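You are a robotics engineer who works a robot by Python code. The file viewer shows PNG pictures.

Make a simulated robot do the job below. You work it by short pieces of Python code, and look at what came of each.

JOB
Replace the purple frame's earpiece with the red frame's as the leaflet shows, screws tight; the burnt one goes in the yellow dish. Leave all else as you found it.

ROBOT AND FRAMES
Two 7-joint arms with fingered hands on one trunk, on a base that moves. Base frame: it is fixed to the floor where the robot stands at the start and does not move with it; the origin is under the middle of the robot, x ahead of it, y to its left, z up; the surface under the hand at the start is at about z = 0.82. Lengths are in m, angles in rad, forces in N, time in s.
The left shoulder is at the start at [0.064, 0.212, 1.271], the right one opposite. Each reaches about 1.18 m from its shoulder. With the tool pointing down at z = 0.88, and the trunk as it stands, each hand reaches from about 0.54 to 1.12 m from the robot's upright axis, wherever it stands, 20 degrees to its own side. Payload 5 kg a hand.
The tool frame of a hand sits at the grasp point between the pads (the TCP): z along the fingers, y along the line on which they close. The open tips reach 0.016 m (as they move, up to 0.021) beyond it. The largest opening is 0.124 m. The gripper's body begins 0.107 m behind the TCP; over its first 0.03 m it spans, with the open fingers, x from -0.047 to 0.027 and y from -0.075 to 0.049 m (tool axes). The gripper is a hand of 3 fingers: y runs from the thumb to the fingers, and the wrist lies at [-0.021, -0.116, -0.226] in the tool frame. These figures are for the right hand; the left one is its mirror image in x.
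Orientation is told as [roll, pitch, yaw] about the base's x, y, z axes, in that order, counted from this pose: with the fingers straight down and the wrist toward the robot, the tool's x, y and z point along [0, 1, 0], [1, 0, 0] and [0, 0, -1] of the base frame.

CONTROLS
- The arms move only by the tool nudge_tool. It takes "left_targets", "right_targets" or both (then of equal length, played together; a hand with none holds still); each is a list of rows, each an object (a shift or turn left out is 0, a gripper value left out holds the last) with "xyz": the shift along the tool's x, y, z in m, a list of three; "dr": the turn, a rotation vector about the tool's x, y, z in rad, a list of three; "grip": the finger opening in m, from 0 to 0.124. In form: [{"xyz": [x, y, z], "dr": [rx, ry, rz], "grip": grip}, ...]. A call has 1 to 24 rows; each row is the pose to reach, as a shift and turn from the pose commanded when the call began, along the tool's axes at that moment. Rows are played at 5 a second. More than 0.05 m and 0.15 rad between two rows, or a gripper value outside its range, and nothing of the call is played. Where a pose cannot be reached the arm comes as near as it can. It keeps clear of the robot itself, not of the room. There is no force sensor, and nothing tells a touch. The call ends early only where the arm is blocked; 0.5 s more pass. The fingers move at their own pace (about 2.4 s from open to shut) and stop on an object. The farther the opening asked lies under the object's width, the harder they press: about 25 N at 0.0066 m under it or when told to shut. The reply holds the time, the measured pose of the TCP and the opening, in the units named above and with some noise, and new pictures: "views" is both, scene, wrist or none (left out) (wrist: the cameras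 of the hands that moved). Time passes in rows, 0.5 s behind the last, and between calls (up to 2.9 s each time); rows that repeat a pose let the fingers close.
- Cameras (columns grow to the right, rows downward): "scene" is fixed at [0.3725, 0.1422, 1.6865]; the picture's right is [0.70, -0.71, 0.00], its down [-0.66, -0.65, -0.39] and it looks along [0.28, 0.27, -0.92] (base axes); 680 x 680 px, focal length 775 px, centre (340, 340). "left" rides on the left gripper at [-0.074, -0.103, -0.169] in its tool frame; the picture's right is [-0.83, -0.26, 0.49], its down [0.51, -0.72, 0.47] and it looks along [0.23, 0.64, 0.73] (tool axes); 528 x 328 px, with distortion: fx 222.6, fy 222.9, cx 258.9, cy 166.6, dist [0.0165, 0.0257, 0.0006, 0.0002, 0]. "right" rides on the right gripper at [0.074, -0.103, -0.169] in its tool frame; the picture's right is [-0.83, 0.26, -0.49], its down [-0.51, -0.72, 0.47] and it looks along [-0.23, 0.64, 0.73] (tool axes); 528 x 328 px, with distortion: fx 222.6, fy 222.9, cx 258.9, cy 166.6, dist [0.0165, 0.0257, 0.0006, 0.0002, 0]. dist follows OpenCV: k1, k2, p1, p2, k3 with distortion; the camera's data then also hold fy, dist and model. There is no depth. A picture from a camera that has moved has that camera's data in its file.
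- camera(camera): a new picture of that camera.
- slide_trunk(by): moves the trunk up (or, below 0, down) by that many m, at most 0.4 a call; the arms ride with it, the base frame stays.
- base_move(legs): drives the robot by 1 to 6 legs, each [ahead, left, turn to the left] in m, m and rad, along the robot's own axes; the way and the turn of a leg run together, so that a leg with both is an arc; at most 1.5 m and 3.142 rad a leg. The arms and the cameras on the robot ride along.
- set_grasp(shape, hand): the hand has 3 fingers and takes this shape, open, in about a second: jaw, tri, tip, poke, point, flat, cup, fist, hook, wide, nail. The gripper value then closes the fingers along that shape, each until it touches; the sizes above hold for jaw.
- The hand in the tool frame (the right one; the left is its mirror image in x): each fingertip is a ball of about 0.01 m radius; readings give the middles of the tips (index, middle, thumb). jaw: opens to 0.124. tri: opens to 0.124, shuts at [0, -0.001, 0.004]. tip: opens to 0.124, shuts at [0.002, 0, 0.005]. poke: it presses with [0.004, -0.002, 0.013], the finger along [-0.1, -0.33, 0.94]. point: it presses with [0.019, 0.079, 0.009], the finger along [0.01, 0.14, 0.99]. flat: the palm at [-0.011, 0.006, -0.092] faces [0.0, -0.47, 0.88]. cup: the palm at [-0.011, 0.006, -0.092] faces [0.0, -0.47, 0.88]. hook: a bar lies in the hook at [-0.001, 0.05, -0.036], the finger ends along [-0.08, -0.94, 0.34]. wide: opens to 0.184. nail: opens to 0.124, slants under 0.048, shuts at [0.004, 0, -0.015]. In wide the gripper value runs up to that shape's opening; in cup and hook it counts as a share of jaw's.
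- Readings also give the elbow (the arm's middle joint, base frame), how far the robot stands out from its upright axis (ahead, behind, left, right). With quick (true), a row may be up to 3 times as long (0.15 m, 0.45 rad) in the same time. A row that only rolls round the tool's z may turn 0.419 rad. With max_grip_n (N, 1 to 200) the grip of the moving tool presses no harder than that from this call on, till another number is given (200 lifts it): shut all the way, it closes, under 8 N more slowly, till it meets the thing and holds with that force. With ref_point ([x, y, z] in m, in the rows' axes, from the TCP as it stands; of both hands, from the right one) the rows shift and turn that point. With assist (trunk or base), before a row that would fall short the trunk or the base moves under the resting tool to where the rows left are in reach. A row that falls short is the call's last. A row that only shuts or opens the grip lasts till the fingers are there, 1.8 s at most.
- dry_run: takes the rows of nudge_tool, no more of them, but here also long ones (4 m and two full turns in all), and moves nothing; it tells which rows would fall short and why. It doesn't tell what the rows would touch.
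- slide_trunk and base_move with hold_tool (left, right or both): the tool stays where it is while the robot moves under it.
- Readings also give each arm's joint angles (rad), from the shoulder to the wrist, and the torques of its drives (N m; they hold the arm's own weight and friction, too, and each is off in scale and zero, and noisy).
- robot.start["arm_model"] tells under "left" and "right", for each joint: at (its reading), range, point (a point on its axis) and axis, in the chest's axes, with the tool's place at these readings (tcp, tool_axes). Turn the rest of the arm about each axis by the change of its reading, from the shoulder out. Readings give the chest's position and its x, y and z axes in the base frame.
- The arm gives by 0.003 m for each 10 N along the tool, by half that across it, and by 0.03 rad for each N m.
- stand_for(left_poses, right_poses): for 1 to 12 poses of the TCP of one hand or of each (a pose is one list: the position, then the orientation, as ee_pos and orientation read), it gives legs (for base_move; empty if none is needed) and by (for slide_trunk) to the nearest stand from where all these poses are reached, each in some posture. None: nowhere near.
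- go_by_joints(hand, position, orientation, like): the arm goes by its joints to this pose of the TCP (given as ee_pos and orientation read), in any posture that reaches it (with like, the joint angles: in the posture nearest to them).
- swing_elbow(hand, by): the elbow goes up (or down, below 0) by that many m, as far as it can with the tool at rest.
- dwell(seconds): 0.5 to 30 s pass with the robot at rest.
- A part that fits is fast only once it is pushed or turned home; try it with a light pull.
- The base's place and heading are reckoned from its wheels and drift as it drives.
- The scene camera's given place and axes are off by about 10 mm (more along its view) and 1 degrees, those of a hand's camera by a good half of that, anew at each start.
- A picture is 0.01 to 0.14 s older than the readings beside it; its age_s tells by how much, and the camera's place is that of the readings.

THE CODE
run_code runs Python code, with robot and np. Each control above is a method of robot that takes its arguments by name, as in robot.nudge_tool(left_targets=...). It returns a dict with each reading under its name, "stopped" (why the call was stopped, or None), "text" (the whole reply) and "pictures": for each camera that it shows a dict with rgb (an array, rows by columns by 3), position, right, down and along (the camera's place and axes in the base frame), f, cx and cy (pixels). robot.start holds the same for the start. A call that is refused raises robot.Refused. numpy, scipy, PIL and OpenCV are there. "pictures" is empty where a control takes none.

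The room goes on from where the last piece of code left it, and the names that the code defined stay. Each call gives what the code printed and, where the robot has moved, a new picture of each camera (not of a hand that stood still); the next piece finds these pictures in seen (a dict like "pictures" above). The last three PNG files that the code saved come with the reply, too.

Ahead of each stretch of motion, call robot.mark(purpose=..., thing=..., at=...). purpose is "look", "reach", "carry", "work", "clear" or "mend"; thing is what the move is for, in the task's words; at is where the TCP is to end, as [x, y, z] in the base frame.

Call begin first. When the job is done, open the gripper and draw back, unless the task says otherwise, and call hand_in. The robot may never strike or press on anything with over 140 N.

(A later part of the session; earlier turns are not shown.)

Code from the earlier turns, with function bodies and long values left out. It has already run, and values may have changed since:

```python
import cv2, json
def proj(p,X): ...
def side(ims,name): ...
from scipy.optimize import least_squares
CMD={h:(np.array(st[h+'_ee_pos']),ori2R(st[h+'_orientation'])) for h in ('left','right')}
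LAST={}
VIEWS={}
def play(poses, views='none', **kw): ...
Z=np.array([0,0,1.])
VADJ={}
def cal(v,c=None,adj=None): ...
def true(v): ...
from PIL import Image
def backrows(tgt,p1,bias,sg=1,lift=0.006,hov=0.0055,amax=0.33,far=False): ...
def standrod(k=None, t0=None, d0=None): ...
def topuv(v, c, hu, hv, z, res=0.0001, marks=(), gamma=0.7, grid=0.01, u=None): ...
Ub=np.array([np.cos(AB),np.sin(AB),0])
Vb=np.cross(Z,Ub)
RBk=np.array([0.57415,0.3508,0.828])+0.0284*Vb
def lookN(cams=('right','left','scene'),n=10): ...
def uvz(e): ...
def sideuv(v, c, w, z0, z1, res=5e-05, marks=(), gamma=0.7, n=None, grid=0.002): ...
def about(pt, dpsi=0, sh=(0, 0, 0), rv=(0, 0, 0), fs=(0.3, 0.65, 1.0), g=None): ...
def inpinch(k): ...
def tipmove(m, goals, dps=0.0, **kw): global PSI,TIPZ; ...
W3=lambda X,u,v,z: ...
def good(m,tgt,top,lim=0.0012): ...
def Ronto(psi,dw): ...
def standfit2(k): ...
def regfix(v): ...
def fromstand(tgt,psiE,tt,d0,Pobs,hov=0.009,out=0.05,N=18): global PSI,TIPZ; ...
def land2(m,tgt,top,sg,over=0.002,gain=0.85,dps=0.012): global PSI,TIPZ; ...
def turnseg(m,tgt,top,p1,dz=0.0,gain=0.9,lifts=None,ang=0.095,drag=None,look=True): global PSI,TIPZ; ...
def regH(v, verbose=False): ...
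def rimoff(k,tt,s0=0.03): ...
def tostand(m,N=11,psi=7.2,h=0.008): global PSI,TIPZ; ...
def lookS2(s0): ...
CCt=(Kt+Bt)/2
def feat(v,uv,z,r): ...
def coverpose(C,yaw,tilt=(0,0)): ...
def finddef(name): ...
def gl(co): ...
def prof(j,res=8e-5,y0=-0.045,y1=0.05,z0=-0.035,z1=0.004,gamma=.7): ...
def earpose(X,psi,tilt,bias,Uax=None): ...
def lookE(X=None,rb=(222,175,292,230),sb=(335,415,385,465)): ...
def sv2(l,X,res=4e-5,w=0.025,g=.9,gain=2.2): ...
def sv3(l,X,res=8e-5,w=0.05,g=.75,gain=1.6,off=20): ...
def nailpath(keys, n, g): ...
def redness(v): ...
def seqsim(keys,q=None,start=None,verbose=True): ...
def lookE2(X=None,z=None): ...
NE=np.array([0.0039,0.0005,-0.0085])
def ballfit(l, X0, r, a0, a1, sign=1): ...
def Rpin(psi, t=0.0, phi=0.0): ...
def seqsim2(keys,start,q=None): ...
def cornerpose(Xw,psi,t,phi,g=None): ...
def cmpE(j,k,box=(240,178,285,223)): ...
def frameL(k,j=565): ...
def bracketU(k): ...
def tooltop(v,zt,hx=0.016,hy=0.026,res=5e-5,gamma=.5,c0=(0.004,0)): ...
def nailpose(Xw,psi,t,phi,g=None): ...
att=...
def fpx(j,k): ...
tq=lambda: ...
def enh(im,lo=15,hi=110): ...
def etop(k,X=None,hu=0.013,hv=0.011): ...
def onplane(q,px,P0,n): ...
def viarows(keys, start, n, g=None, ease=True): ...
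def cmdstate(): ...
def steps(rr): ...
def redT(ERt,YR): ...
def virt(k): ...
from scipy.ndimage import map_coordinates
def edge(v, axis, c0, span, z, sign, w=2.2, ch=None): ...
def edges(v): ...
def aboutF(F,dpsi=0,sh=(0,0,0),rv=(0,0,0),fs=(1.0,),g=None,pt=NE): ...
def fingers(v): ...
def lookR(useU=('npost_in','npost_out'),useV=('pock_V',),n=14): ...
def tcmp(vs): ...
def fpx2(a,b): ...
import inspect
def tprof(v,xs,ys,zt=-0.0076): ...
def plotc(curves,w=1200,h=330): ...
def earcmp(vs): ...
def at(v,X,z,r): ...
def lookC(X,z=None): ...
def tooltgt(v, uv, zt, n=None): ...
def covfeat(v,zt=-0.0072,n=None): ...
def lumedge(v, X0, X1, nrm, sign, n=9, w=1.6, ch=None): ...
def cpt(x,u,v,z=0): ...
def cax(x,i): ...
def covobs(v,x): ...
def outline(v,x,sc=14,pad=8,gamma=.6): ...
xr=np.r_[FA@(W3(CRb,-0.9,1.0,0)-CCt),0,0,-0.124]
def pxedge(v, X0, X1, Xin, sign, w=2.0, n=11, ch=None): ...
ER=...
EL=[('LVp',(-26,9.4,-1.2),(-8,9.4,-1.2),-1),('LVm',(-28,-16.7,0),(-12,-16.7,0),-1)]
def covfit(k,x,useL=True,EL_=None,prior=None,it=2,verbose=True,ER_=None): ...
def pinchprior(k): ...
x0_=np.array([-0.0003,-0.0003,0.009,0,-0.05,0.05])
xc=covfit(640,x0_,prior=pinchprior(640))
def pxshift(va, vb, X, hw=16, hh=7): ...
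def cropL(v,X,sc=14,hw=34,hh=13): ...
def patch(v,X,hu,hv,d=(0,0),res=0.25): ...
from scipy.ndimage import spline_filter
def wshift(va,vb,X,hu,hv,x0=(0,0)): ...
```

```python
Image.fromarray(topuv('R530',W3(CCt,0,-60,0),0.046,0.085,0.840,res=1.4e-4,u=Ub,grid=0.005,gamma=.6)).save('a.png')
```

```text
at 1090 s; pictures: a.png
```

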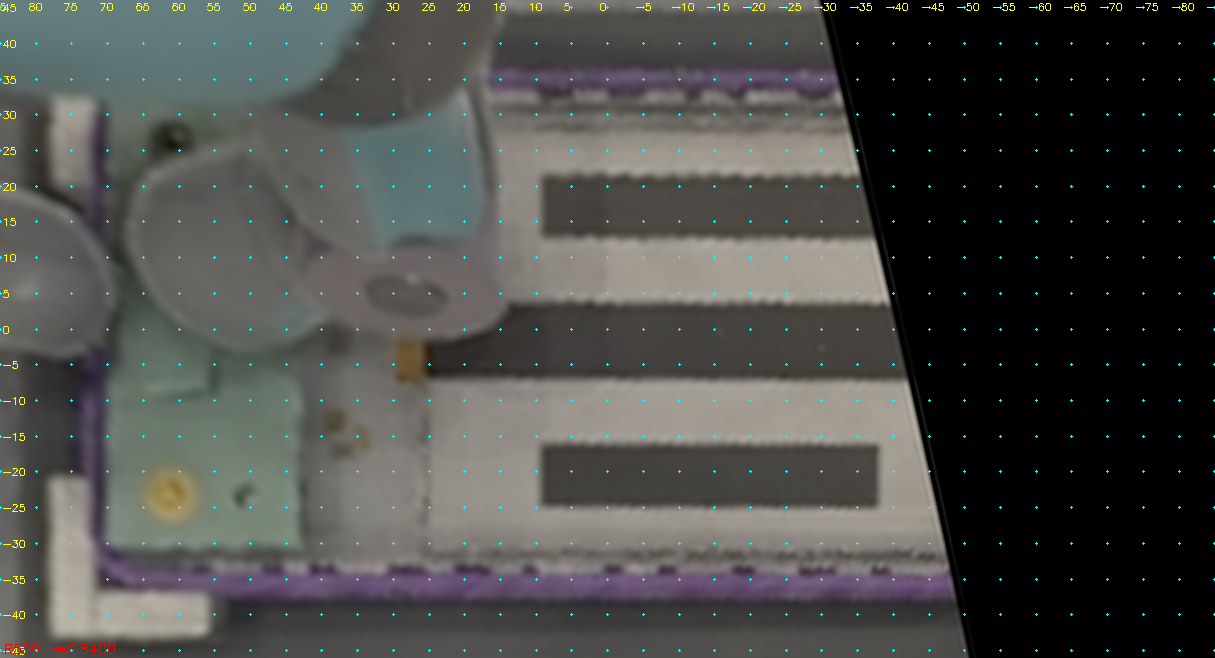

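```python
ZS=-4.2
FP=[(W3(CCt,-19.7,-49.7,ZS),7,4),(W3(CCt,18.5,-49.9,ZS),7,3.5),(W3(CCt,-19.3,-97.5,ZS),7,3.5),(W3(CCt,-6,-33,ZS),3,4)]
def regF(v,ref='R530',use=(0,1,2),verbose=True):
    for it in range(2):
        X=[];Y=[];D=[]
        for i in use:
            X_,hu,hv=FP[i]; d=wshift(ref,v,X_,hu,hv); D.append(d.tolist()); X.append(X_); Y.append(proj(cal(v),W3(X_,d[0],d[1],0)))
        if it==0 and verbose: print(v,'first',D)
        X=np.array(X);Y=np.array(Y); p=VIEWS[v]; a0=VADJ[v].copy()
        s=least_squares(lambda a:np.r_[((proj(cal(p,None,a),X)-Y)/0.1).ravel(),(a[:3]-a0[:3])/3e-3,(a[3:]-a0[3:])/np.array([1e-3,1e-3,5e-3])],a0,x_scale=1e-3); VADJ[v]=s.x
    if verbose: print(v,'adj',np.round(s.x*1e3,2),'res',np.round(s.fun[:2*len(use)]*0.1,2))
a640=VADJ['R640'].copy(); print(np.round(a640*1e3,2)); regF('R640')
for v_ in ('R529','R531'):
    sv=VADJ[v_].copy(); regF(v_); covfit(int(v_[1:]),np.zeros(6),useL=False,prior=lambda y:[y[2]/1e-4,y[3]/2e-3,y[4]/2e-3]); VADJ[v_]=sv
covfit(530,np.zeros(6),useL=False,prior=lambda y:[y[2]/1e-4,y[3]/2e-3,y[4]/2e-3])
xc=covfit(640,xc,prior=pinchprior(640))
```

```text
[-0.83  1.09 -1.41 -0.   -0.12 -0.19]
R640 first [[0.69, 0.87, 0.09], [0.42, 0.86, 0.12], [0.77, 1.08, 0.09]]
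R640 adj [-1.94  0.04 -0.4   0.   -0.37 -1.95] res [-0.03  0.04  0.05 -0.02 -0.01 -0.02]
R529 first [[-0.29, -0.27, 0.07], [-0.35, -0.21, 0.11], [-0.34, -0.27, 0.04]]
R529 adj [-0.26 -0.34 -0.81  0.45 -0.19 -1.04] res [-0.05 -0.04  0.01  0.05  0.03 -0.  ]
529 cover [ 0.18 -0.7   0.  ] [ 0.     0.    -0.026] res [-2.0, 2.1, 0.4, 1.1, 0.2, 0.2, -1.8, 0.7, -1.0, 2.9, 0.0, 0.1, 0.1]
  sd [0.09 0.15 0.1  1.99 1.97 5.47]
R531 first [[-0.01, 0.01, 0.01], [-0.01, 0.01, 0.01], [-0.01, 0.03, 0.01]]
R531 adj [-0.4  -0.55 -0.75  0.26 -0.63 -0.49] res [0. 0. 0. 0. 0. 0.]
531 cover [ 0.17 -0.13 -0.  ] [-0.    -0.    -0.007] res [1.7, 0.7, -0.9, 2.0, -0.7, -0.4, -1.6, -0.3, -1.7, 1.3, -0.0, -0.2, -0.0]
  sd [0.09 0.15 0.1  1.99 1.97 5.47]
530 cover [ 0.17 -0.15 -0.  ] [-0.    -0.    -0.007] res [1.8, 0.7, -0.9, 1.9, -0.7, -0.4, -1.6, -0.2, -1.7, 1.3, -0.0, -0.2, -0.0]
  sd [0.09 0.15 0.1  1.99 1.97 5.47]
640 cover [-0.98 -1.45  9.79] [ 0.006 -0.044  0.036] res [-0.3, 0.5, -0.1, 1.4, 0.8, 0.1, -1.1, -0.1, -1.0, 1.8, 0.3, -0.4, 2.3]
  sd [ 0.09  0.16  0.2  10.67 10.26  6.74]
at 1090 s; pictures: none, as the robot has not moved
```

```python
ims=[]
for v_ in ('R533','R538','R539'):
    sv=VADJ[v_].copy(); regF(v_)
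    try: print('  hole',uvz(at(v_,W3(CCt,-23.8,0,0),0.8405,0.002)-CCt))
    except Exception as e: print(e)
    ims.append(topuv(v_,W3(CCt,-24,-4,0),0.012,0.016,0.8405,res=6e-5,u=Ub,grid=0.002,gamma=.5)); VADJ[v_]=sv
ims.append(topuv('R530',W3(CCt,-24,-4,0),0.012,0.016,0.8417,res=6e-5,u=Ub,grid=0.002,gamma=.7)); ims.append(topuv('R529',W3(CCt,-24,-4,0),0.012,0.016,0.8417,res=6e-5,u=Ub,grid=0.002,gamma=.7)); ims.append(topuv('R640',W3(CCt,-24,-4,0),0.012,0.016,0.8405,res=6e-5,u=Ub,grid=0.002,gamma=.5))
side([np.vstack([ims[i],ims[i+3]]) for i in range(3)],'a.png')
```

```text
R533 first [[-0.17, 1.24, 0.1], [-0.41, 1.23, 0.12], [-0.16, 1.51, 0.1]]
R533 adj [-0.55 -1.24 -1.19 -0.22 -0.14 -0.15] res [-0.01  0.02  0.01 -0.01 -0.01 -0.01]
  hole [-23.17   3.17  -1.18]
R538 first [[0.07, 0.71, 0.09], [-0.14, 0.72, 0.14], [0.17, 0.97, 0.08]]
R538 adj [-1.68 -0.12 -0.84 -0.53  0.04 -0.47] res [ 0.02  0.03  0.   -0.03 -0.02 -0.  ]
  hole [-24.39  -0.68  -1.18]
R539 first [[-0.36, 0.17, 0.09], [-0.72, 0.11, 0.2], [-0.34, 0.45, 0.09]]
R539 adj [-0.64 -0.53  0.26 -0.22 -0.46 -0.69] res [-0.04  0.05  0.06 -0.02 -0.01 -0.02]
  hole [-24.14  -0.33  -1.18]
at 1090 s; pictures: a.png
```

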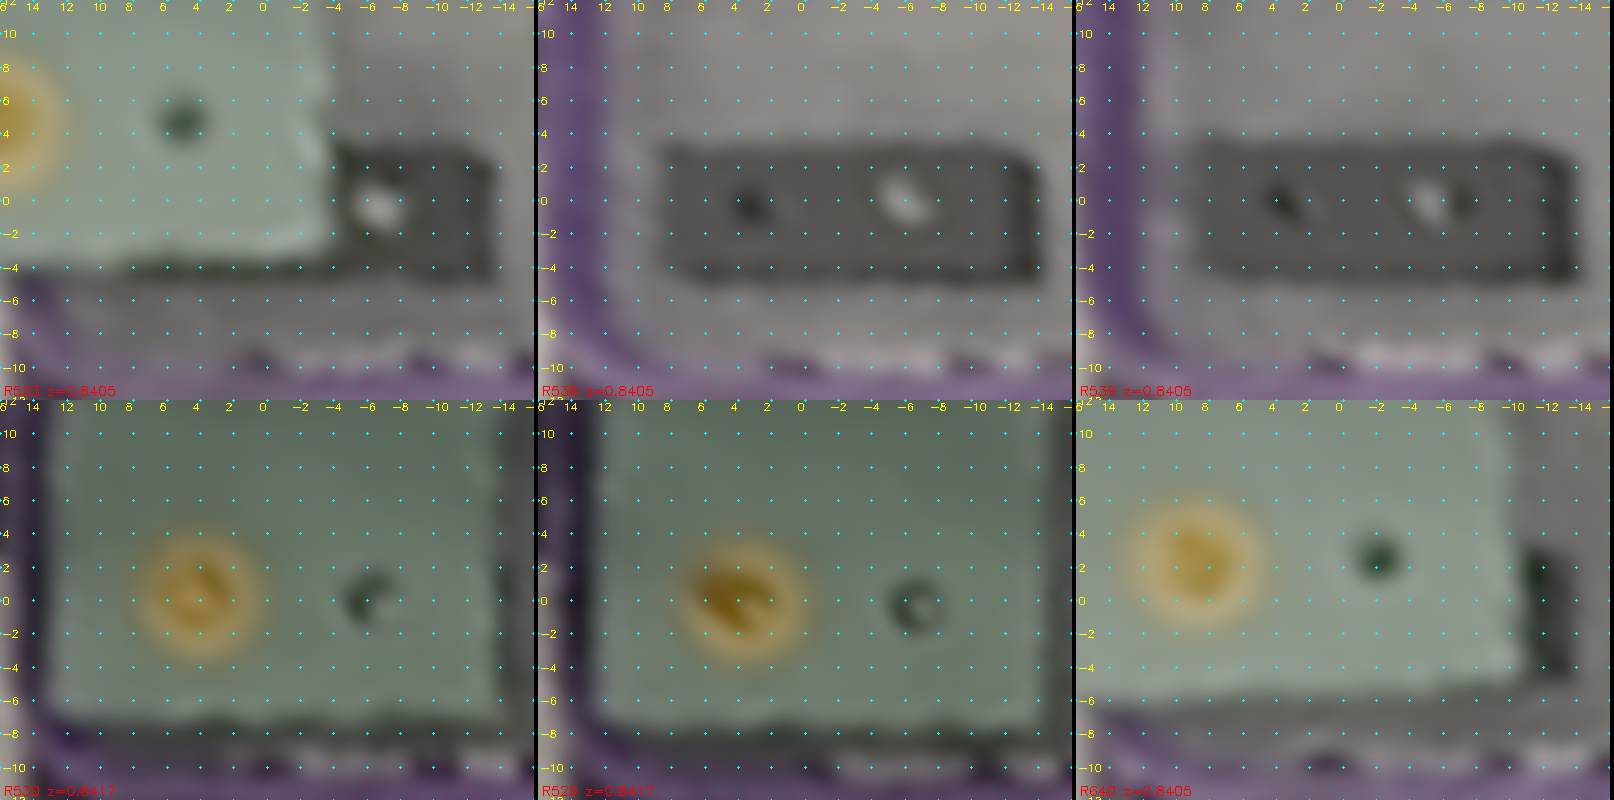

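```python
XT=np.array([-0.00005,-0.00045,0,0,0,-0.004])
def Ladj(k,dv=-0.65):
    a=VADJ['L538'].copy(); a[:3]+=dv*1e-3*Vb; VADJ['L%d'%k]=a
Ladj(640); xc=covfit(640,xc,prior=pinchprior(640))
def covmove(k,x,h,gain=1.0,extra=(0,0,0),fs=(0.5,1.0),rg=(1,1,1)):
    P_,R_=true('R%d'%k); pt=R_.T@(cpt(x,0,0,0)-P_); d=(XT[:3]-x[:3])*1e3; d[2]+=h; d[:2]*=gain; w=(XT[3:]-x[3:])*np.array(rg); print('shift',np.round(d+extra,2),'turn',np.round(w,3))
    return about(pt,sh=d+extra,rv=w,fs=fs,g=0.0)
def lookV(x,useL=True,**kw):
    k,P,R=lookN(n=14); v='R%d'%k; regF(v,verbose=False); Ladj(k); P,R=true(v); print(LAST['right_fingertips'],LAST['right_finger_gap'],att(R),'t-c',uvz(P-CMD['right'][0]),tq())
    x=covfit(k,x,useL=useL,prior=pinchprior(k),it=3,**kw); print('in tool',np.round(R.T@(cpt(x,0,0,0)-P)*1e3,2),'off',np.round((x-XT)*1e3,2))
    Image.fromarray(outline(v,x,10)).save('a.png'); side([topuv(v_,W3(CCt,0,-4,0),0.036,0.020,z_,res=8e-5,u=Ub,grid=0.002,gamma=.7) for v_,z_ in (('R530',0.8417),(v,CCt[2]+x[2]))],'b.png')
    side([np.vstack([sideuv(v_,W3(CCt,-31,0,0),0.030,-0.008,0.014,res=6e-5,grid=0.002,gamma=.6) for v_ in ('L530','L%d'%k)])],'c.png'); return k,x
r=play({'right':covmove(640,xc,4.3,fs=(0.3,0.65,1.0))},max_grip_n=5)
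k,xc=lookV(XT+[0,0,0.0045,0,0,0])
```

```text
640 cover [-1.05 -1.57  9.95] [ 0.006 -0.04   0.037] res [-0.3, 0.5, 0.0, 1.5, 0.7, 0.2, -1.2, -0.2, -0.9, 1.7, 0.2, -0.4, 1.9]
  sd [ 0.09  0.16  0.2  10.62 10.2   6.71]
shift [ 1.    1.12 -5.65] turn [-0.006  0.04  -0.041]
R641 ['hole1', 'sp4', 'sp6'] n 3 rms 0.10 [-2.4  0.4 -0.5  0.  -0.1 -0. ]
641 true-cmd [-0.4 -2.1 -0.8] rot [ 2.  1. -0.]
[[0.0057, 0.0128, -0.0142], [-0.0134, -0.0035, -0.0692], [0.0026, -0.0143, -0.0166]] 0.0054 {'yaw': 1.511, 't': 0.025, 'phi': -0.046} t-c [-0.59 -3.09 -0.08] [43.14, 0.04, 18.69, -0.41, 0.26, -0.92, 0.32]
641 cover [ 0.16 -1.57  4.31] [-0.097 -0.018 -0.001] res [-1.1, 1.8, 1.4, -0.4, 0.9, -0.2, 2.6, -1.6, -0.2, 4.5, 4.3, 3.2, 2.1]
  sd [ 0.09  0.15  0.2  10.63  9.85  6.81]
in tool [ 4.03  0.8  -5.82] off [  0.21  -1.12   4.31 -96.71 -17.53   3.28]
at 1091 s; pictures: scene, right, a.png, b.png, c.png
```

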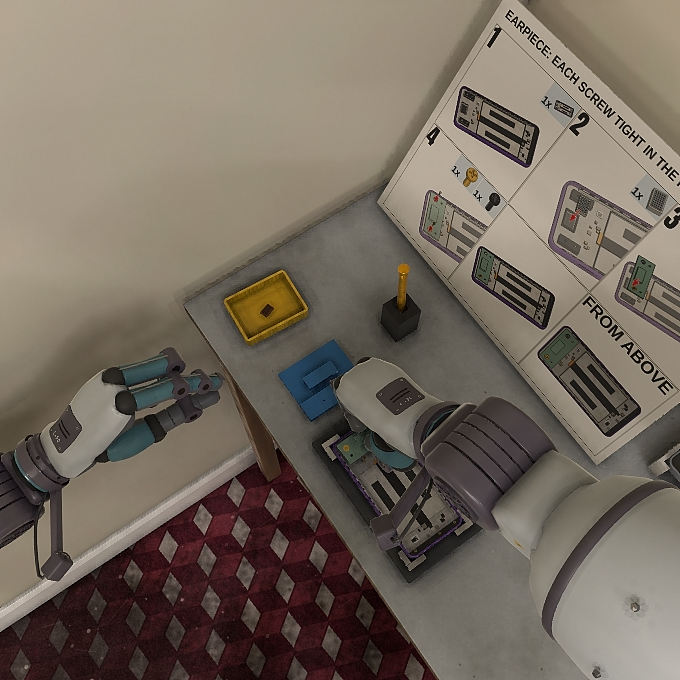

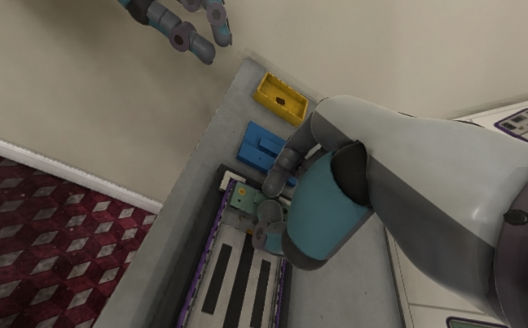

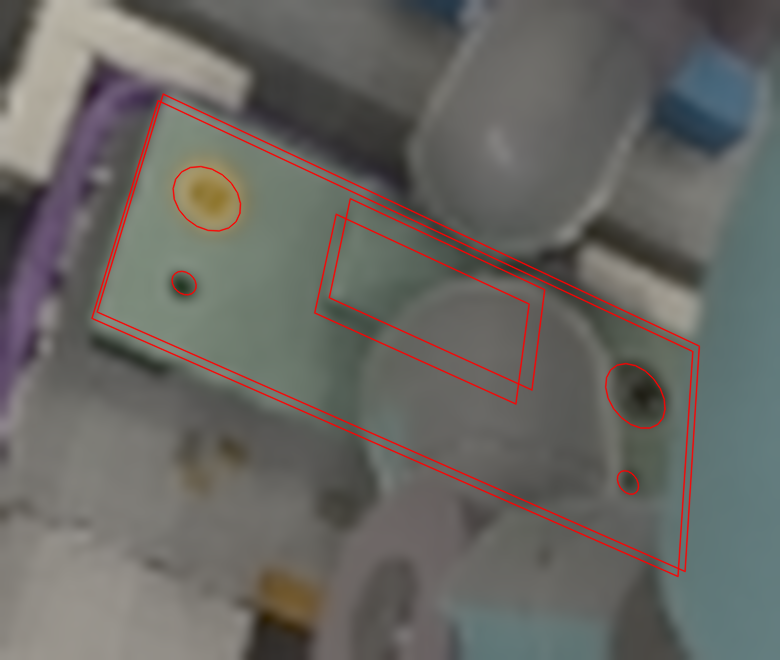

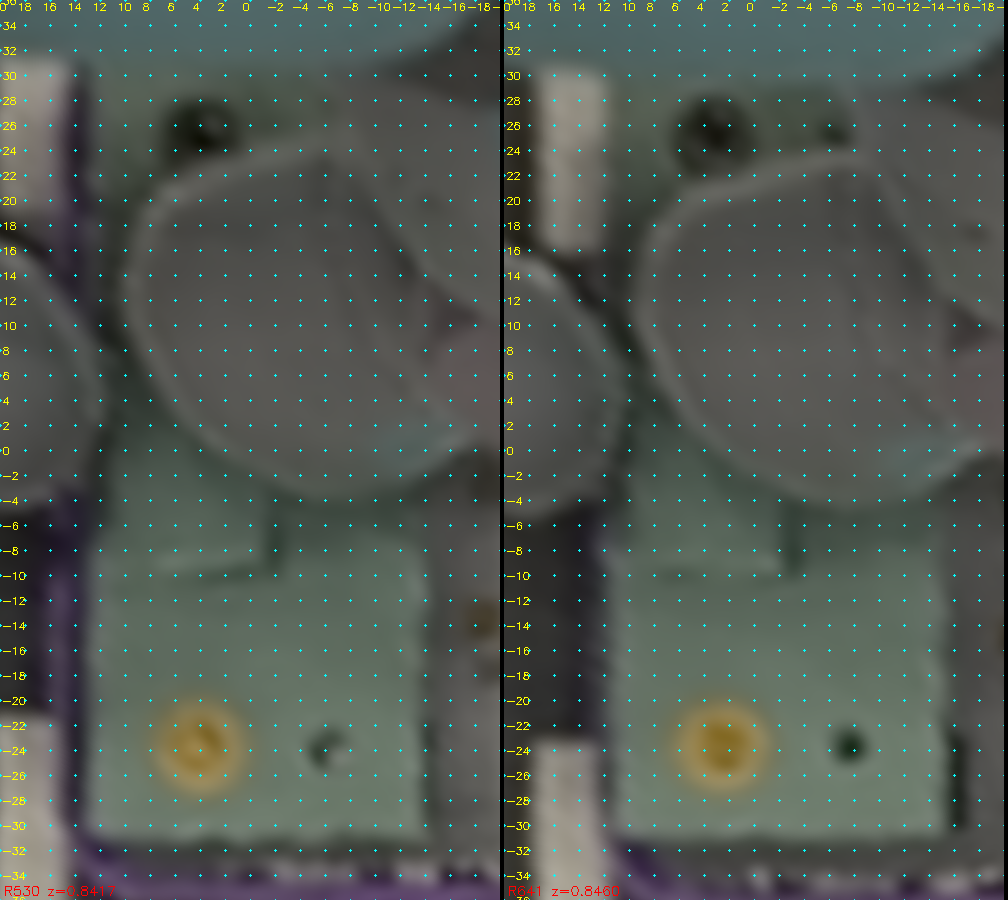

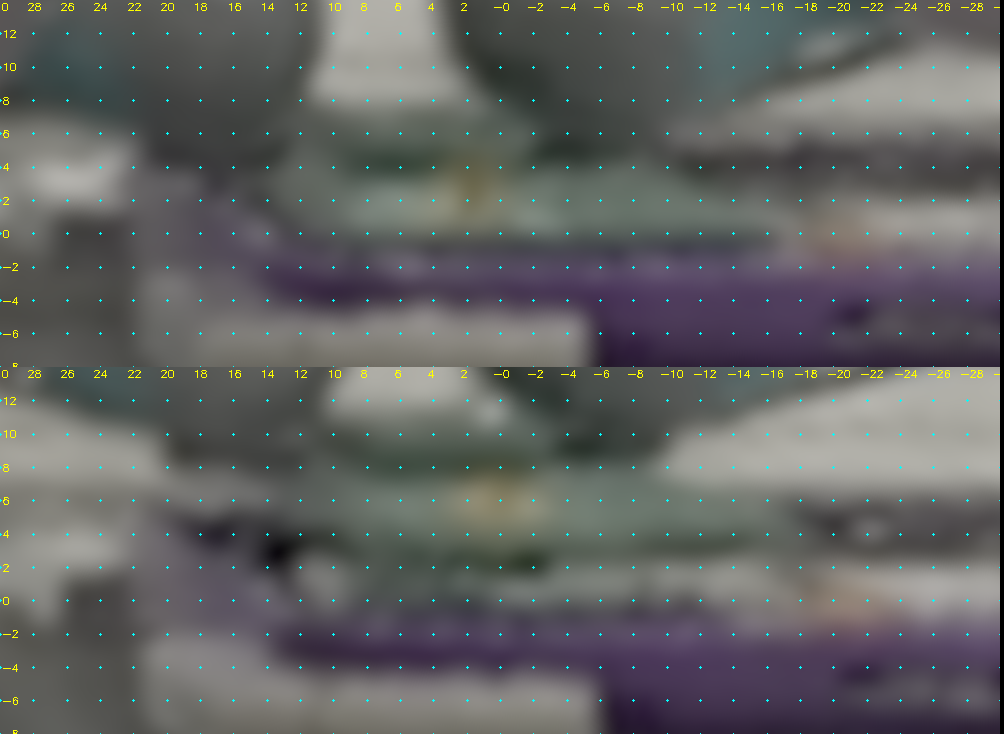

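```python
def nearedge(k,spans=((2.5,7),(-14,-6)),z0=4.0,w=1.8):
    # height (mm) of the cover's near top edge in the side view: bright top over dark side face
    q=cal('L%d'%k); im=VIEWS['L%d'%k]['fl'].mean(2); out=[]
    for a,b in spans:
        zs=np.arange(z0-w,z0+w,0.05); vs=np.linspace(a,b,15); X=W3(CCt,-31,0,0)+1e-3*(vs[None,:,None]*Vb+zs[:,None,None]*Z); uv=proj(q,X); pr=map_coordinates(im,[uv[...,1],uv[...,0]],order=3).mean(1); g=np.gradient(pr); i=g.argmax(); m=(g>0.5*g[i]); wg=(g-0.5*g[i])*m; out.append(round(float((zs*wg).sum()/wg.sum()),2))
    return out
print(nearedge(530,z0=0),nearedge(529,z0=0),nearedge(641))
def pri(k,zn,sd=0.25):
    pp=pinchprior(k); return lambda y:pp(y)+[((cpt(y,-31,4.7,0)-CCt)[2]*1e3-zn[0])/sd,((cpt(y,-31,-10,0)-CCt)[2]*1e3-zn[1])/sd]
zn=np.array(nearedge(641))-nearedge(530,z0=0)
xc=covfit(641,XT+[0,-0.001,0.0045,0,0,0],useL=False,prior=pri(641,zn),it=3); P,R=true('R641'); print('in tool',np.round(R.T@(cpt(xc,0,0,0)-P)*1e3,2),'off',np.round((xc-XT)*1e3,2))
xx=covfit(640,np.array([-0.001,-0.0015,0.0098,0,-0.04,0.037]),prior=pinchprior(640)); P,R=true('R640'); print('in tool',np.round(R.T@(cpt(xx,0,0,0)-P)*1e3,2))
```

```text
[0.28, 0.21] [0.78, 0.56] [4.08, 4.14]
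641 cover [ 0.23 -1.49  4.39] [-0.01  -0.015 -0.002] res [0.0, 0.8, -0.2, 1.2, 1.1, 0.1, -0.9, -0.7, -1.0, 1.7, 2.1, 0.3, 0.4]
  sd [ 0.09  0.19  0.27 14.26  8.65  6.35]
in tool [ 3.97  0.89 -5.89] off [  0.28  -1.04   4.39  -9.54 -14.62   1.77]
640 cover [-1.06 -1.57  9.95] [ 0.006 -0.04   0.037] res [-0.3, 0.5, 0.0, 1.5, 0.7, 0.2, -1.2, -0.2, -0.9, 1.7, 0.2, -0.4, 1.9]
  sd [ 0.09  0.16  0.2  10.62 10.2   6.71]
in tool [ 4.12  0.83 -6.01]
at 1091 s; pictures: none, as the robot has not moved
```

```python
r=play({'right':covmove(641,xc,2.3,rg=(0.5,0.7,0))},max_grip_n=5)
def lookV(x,zn=None):
    k,P,R=lookN(n=14); v='R%d'%k; regF(v,verbose=False); Ladj(k,-0.4); P,R=true(v); print(LAST['right_fingertips'],LAST['right_finger_gap'],att(R),'t-c',uvz(P-CMD['right'][0]),tq())
    pz=lambda y:[((R.T@(cpt(y,0,0,0)-P))[2]+0.00595)/0.0002]
    x=covfit(k,x,useL=False,prior=lambda y:pz(y)+[y[3]/0.02,y[4]/0.02],it=3); print('in tool',np.round(R.T@(cpt(x,0,0,0)-P)*1e3,2),'off',np.round((x-XT)*1e3,2),'near edge',nearedge(k,z0=x[2]*1e3))
    Image.fromarray(outline(v,x,10)).save('a.png'); side([topuv(v_,W3(CCt,0,-4,0),0.036,0.020,z_,res=8e-5,u=Ub,grid=0.002,gamma=.7) for v_,z_ in (('R530',0.8417),(v,CCt[2]+x[2]))],'b.png')
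    side([np.vstack([sideuv(v_,W3(CCt,-31,0,0),0.030,-0.008,0.014,res=6e-5,grid=0.002,gamma=.6) for v_ in ('L530','L%d'%k)])],'c.png'); return k,x
k,xc=lookV(XT+[0,0,0.0024,0,0,0])
```

```text
shift [-0.28  1.04 -2.09] turn [ 0.005  0.01  -0.   ]
R642 ['hole1', 'sp4', 'sp6'] n 3 rms 0.08 [-1.4  0.4 -0.4  0.1 -0.  -0.2]
642 true-cmd [ 0.6 -2.2 -0.3] rot [ 0. -2.  0.]
[[0.0057, 0.0128, -0.0142], [-0.0134, -0.0035, -0.0692], [0.0026, -0.0143, -0.0166]] 0.0054 {'yaw': 1.507, 't': 0.028, 'phi': -0.052} t-c [-0.06 -2.97 -0.01] [44.86, -0.15, 20.06, -0.98, 0.18, -1.53, 0.42]
642 cover [ 0.32 -0.44  2.37] [-0.008  0.009 -0.003] res [0.0, 0.4, 0.4, 1.2, 0.5, 0.4, -1.1, -1.0, -0.8, 1.1, 0.2, -0.4, 0.5]
  sd [ 0.13  0.19  0.2  13.16 10.61  6.93]
in tool [ 4.11  0.75 -5.9 ] off [ 0.37  0.01  2.37 -7.6   9.14  0.64] near edge [2.2, 2.19]
at 1091 s; pictures: scene, a.png, b.png, c.png
```

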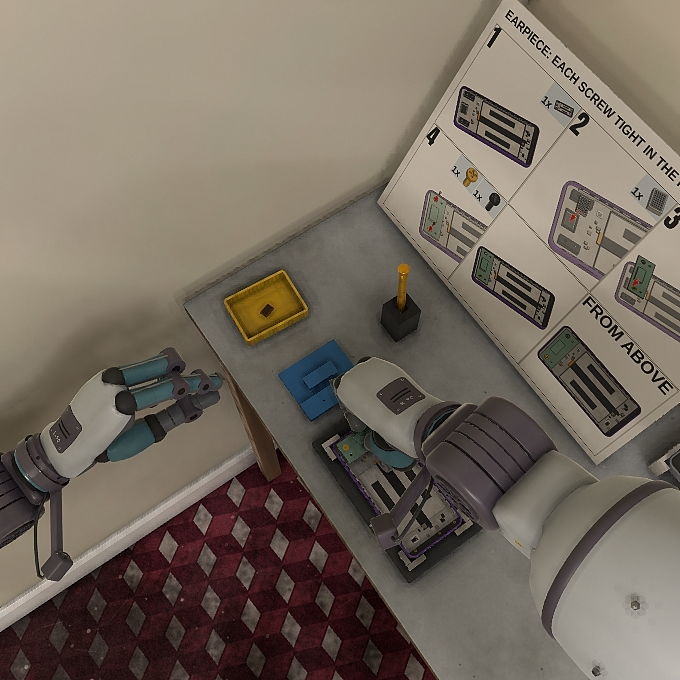

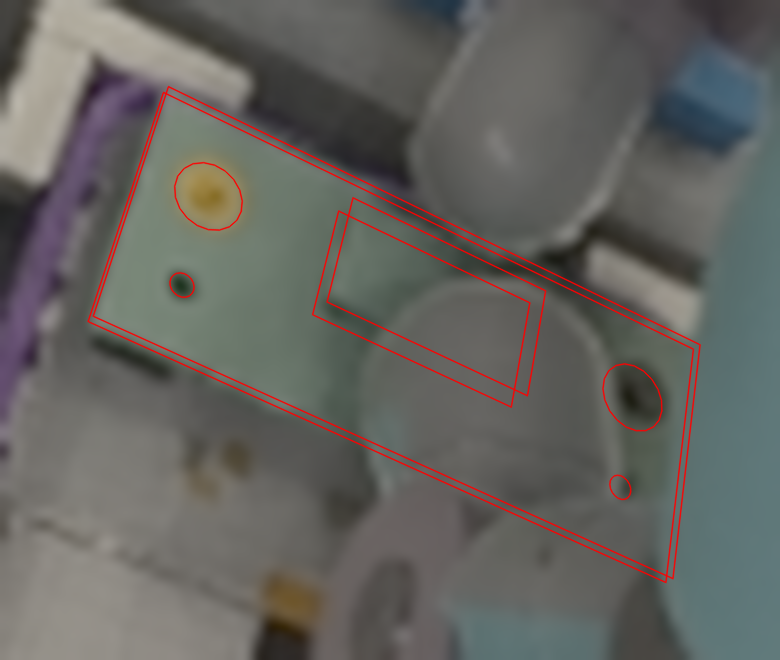

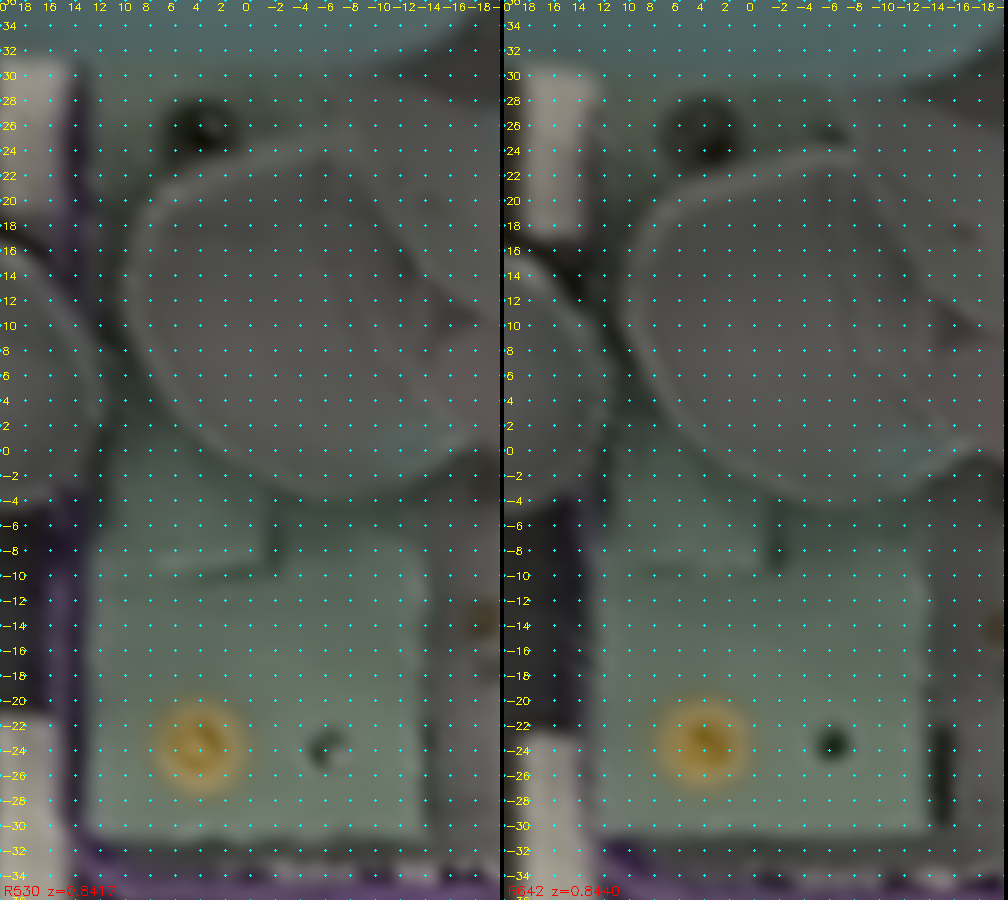

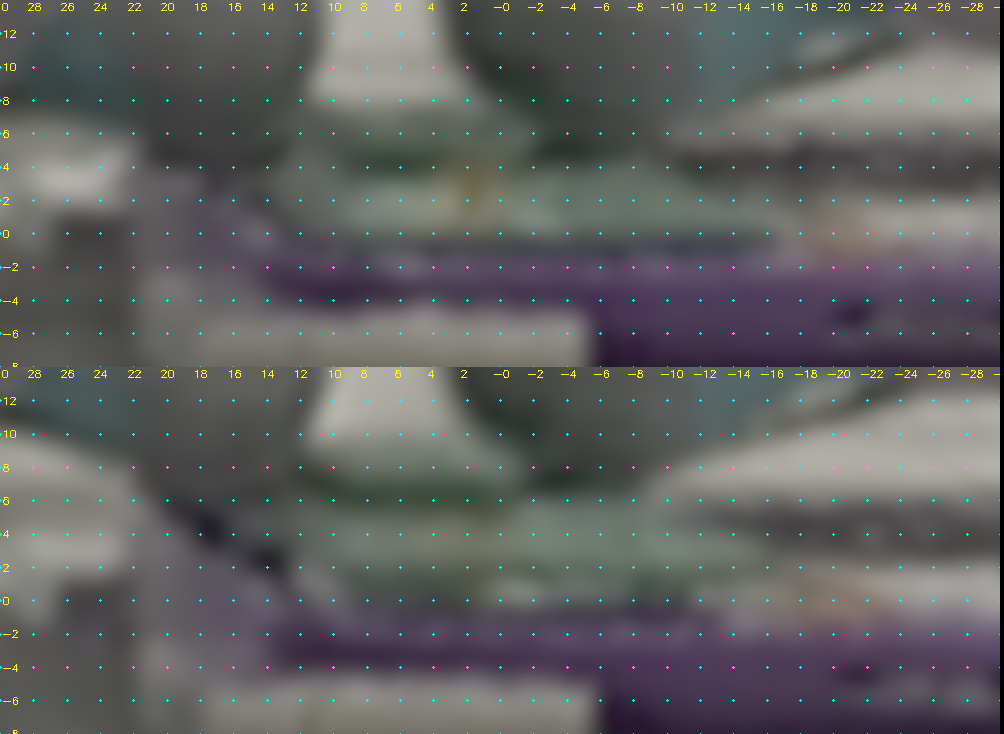

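```python
r=play({'right':about(NE,sh=(-0.35,0,-0.6),fs=(1.0,),g=0.0)+about(NE,sh=(-0.35,0,-1.7),fs=(1.0,),g=0.0)+about(NE,sh=(-0.35,0,-2.9),fs=(1.0,),g=0.0)},max_grip_n=5)
k,xc=lookV(XT+[0,0,0.0003,0,0,0])
```

```text
R643 ['hole1', 'hole2', 'sp4', 'sp6'] n 4 rms 0.15 [-0.7 -0.1 -1.   0.2  0.1 -0.3]
643 true-cmd [ 0.2 -2.7 -0.1] rot [ 2. -1. -0.]
[[0.0057, 0.0128, -0.0142], [-0.0134, -0.0035, -0.0692], [0.0026, -0.0143, -0.0166]] 0.0061 {'yaw': 1.508, 't': 0.029, 'phi': -0.054} t-c [-0.21 -3.3   0.56] [42.35, -0.01, 17.61, -0.69, 0.13, -1.21, 0.36]
643 cover [-0.13 -0.7   0.05] [-0.021  0.009 -0.005] res [1.1, 0.1, -0.0, 1.5, 0.3, -0.0, -0.9, -0.9, -1.5, 0.8, 0.2, -1.0, 0.4]
  sd [ 0.13  0.19  0.2  12.98 10.56  6.98]
in tool [ 4.07  0.83 -5.91] off [ -0.08  -0.25   0.05 -20.79   8.95  -0.58] near edge [0.22, 0.27]
at 1092 s; pictures: scene, a.png, b.png, c.png
```

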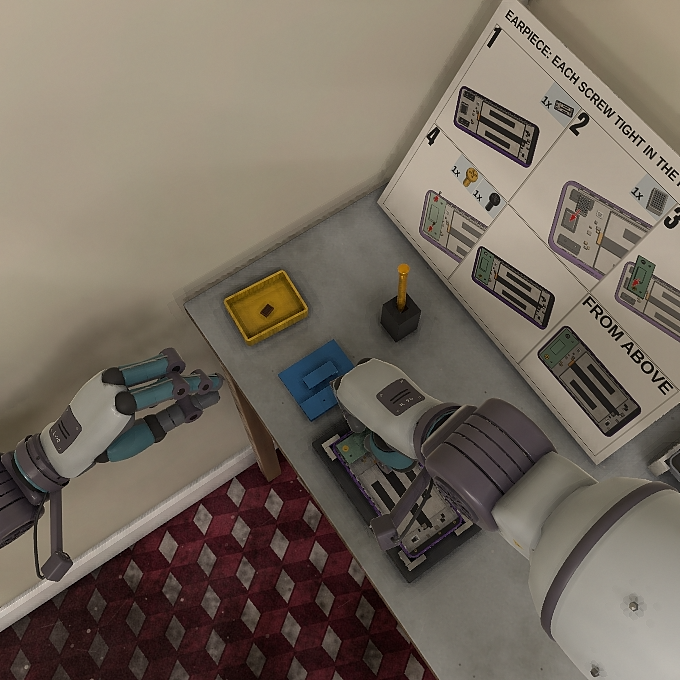

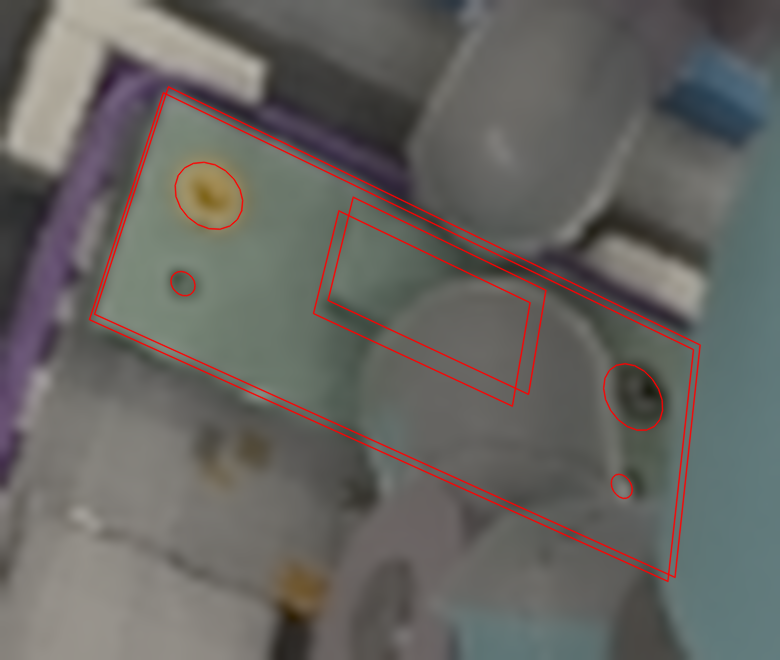

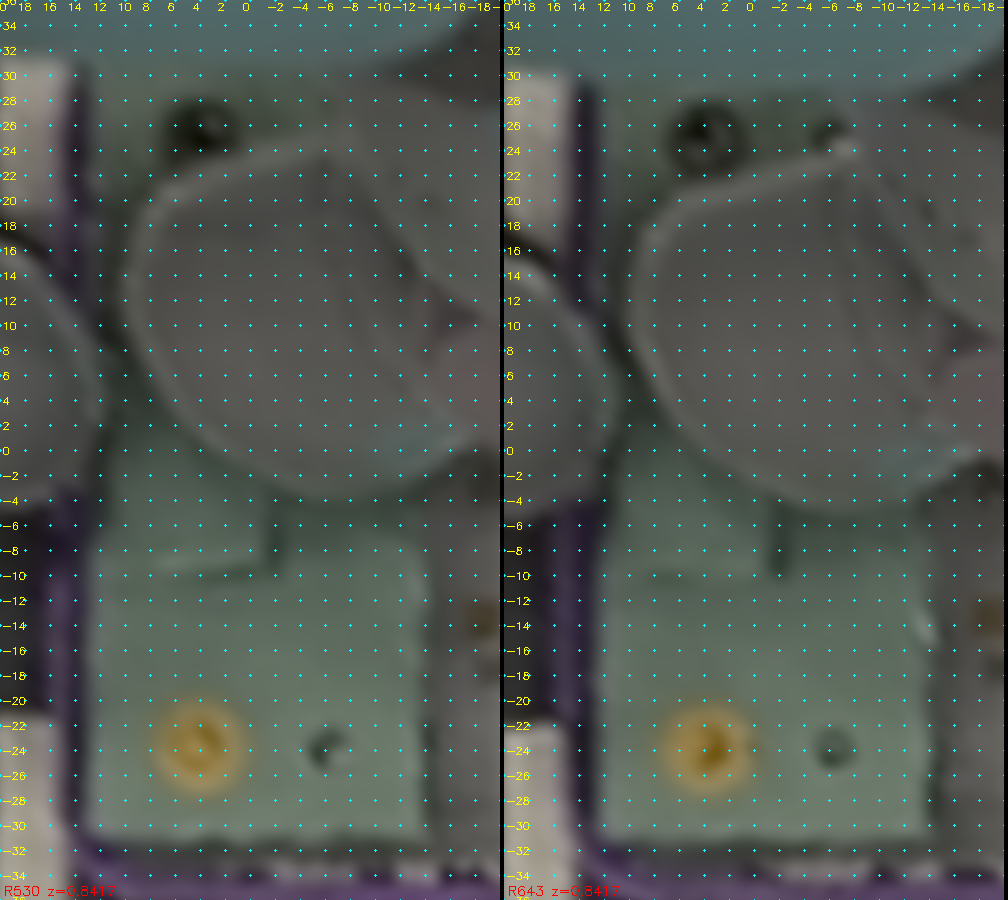

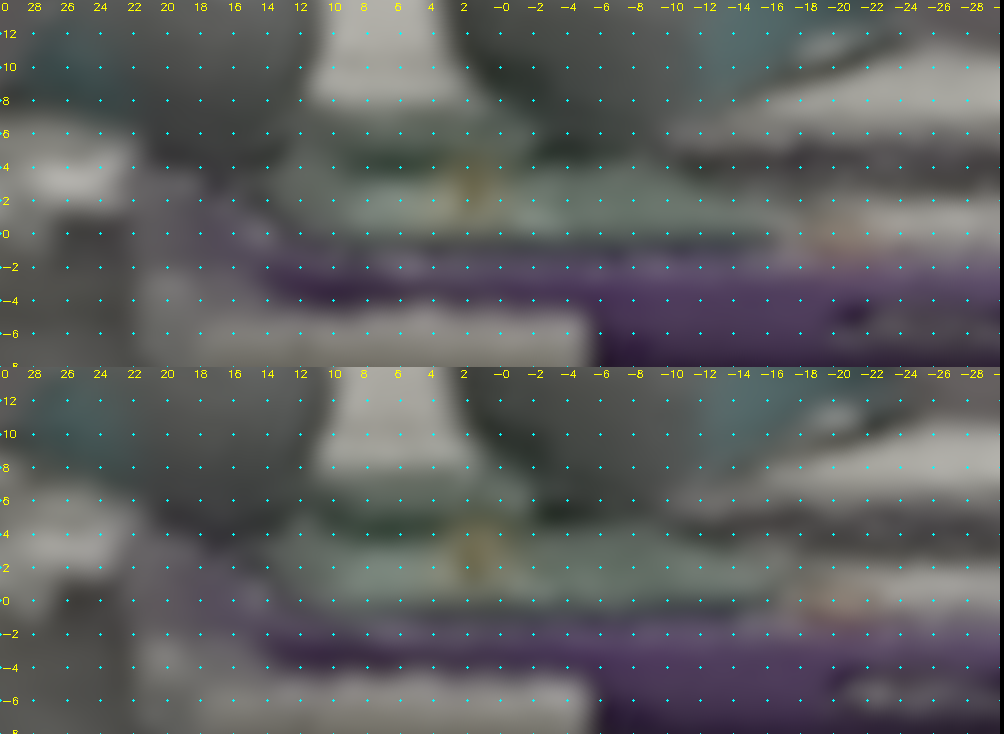

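```python
robot.mark(purpose='clear',thing='green cover',at=[float(x) for x in CMD['right'][0]+[0,0,0.04]])
rr=about(NE,sh=(0,0,0.6),fs=(1.0,1.0,1.0),g=0.0105)
for dz in (2.5,5,10,20,32,42): rr+=about(NE,sh=(0,0,dz),fs=(1.0,),g=0.0105)
r=play({'right':rr})
k,P,R=lookN(n=14); Ladj(k,-0.4); KCOV=k
side([topuv(v_,W3(CCt,0,-4,0),0.036,0.020,0.8417,res=8e-5,u=Ub,grid=0.002,gamma=.7) for v_ in ('R%d'%k,'S%d'%k)],'b.png')
side([np.vstack([sideuv(v_,W3(CCt,-31,0,0),0.030,-0.008,0.014,res=6e-5,grid=0.002,gamma=.6) for v_ in ('L530','L%d'%k)])],'c.png')
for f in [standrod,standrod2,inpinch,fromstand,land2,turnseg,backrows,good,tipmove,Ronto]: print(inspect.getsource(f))
```

```text
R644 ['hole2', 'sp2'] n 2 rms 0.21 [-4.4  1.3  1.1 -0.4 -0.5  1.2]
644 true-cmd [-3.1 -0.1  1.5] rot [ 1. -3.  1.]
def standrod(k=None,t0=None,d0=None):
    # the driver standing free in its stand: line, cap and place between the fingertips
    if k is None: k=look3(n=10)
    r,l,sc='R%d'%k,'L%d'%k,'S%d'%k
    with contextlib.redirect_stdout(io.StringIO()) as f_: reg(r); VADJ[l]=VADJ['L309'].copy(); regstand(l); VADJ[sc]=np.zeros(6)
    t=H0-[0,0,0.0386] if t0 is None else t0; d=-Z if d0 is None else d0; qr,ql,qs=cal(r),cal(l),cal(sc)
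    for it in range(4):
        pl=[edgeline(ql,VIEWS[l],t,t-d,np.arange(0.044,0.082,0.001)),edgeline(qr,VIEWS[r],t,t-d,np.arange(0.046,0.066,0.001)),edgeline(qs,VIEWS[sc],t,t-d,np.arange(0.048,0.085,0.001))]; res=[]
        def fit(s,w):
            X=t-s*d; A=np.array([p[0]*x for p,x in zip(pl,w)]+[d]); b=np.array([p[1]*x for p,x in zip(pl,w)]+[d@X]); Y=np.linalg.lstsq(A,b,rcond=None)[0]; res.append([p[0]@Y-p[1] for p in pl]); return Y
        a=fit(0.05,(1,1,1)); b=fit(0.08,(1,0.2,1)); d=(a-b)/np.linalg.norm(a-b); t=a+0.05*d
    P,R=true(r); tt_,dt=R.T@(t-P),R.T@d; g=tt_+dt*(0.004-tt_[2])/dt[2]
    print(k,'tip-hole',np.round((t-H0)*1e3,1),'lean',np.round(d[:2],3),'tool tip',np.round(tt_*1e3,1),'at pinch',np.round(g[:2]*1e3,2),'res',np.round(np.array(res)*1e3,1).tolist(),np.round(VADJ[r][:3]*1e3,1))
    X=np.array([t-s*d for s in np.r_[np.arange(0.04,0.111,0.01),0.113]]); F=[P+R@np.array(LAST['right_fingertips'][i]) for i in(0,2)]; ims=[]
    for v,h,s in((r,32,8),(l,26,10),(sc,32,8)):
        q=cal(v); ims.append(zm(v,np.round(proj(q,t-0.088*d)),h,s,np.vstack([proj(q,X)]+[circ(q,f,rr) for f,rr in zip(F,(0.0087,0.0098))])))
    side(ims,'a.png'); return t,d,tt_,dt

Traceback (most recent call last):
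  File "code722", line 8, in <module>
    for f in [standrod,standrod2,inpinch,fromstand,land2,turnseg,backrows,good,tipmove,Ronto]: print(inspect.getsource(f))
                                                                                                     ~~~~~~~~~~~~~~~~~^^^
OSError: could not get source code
at 1095 s; pictures: scene, right, b.png, c.png
```

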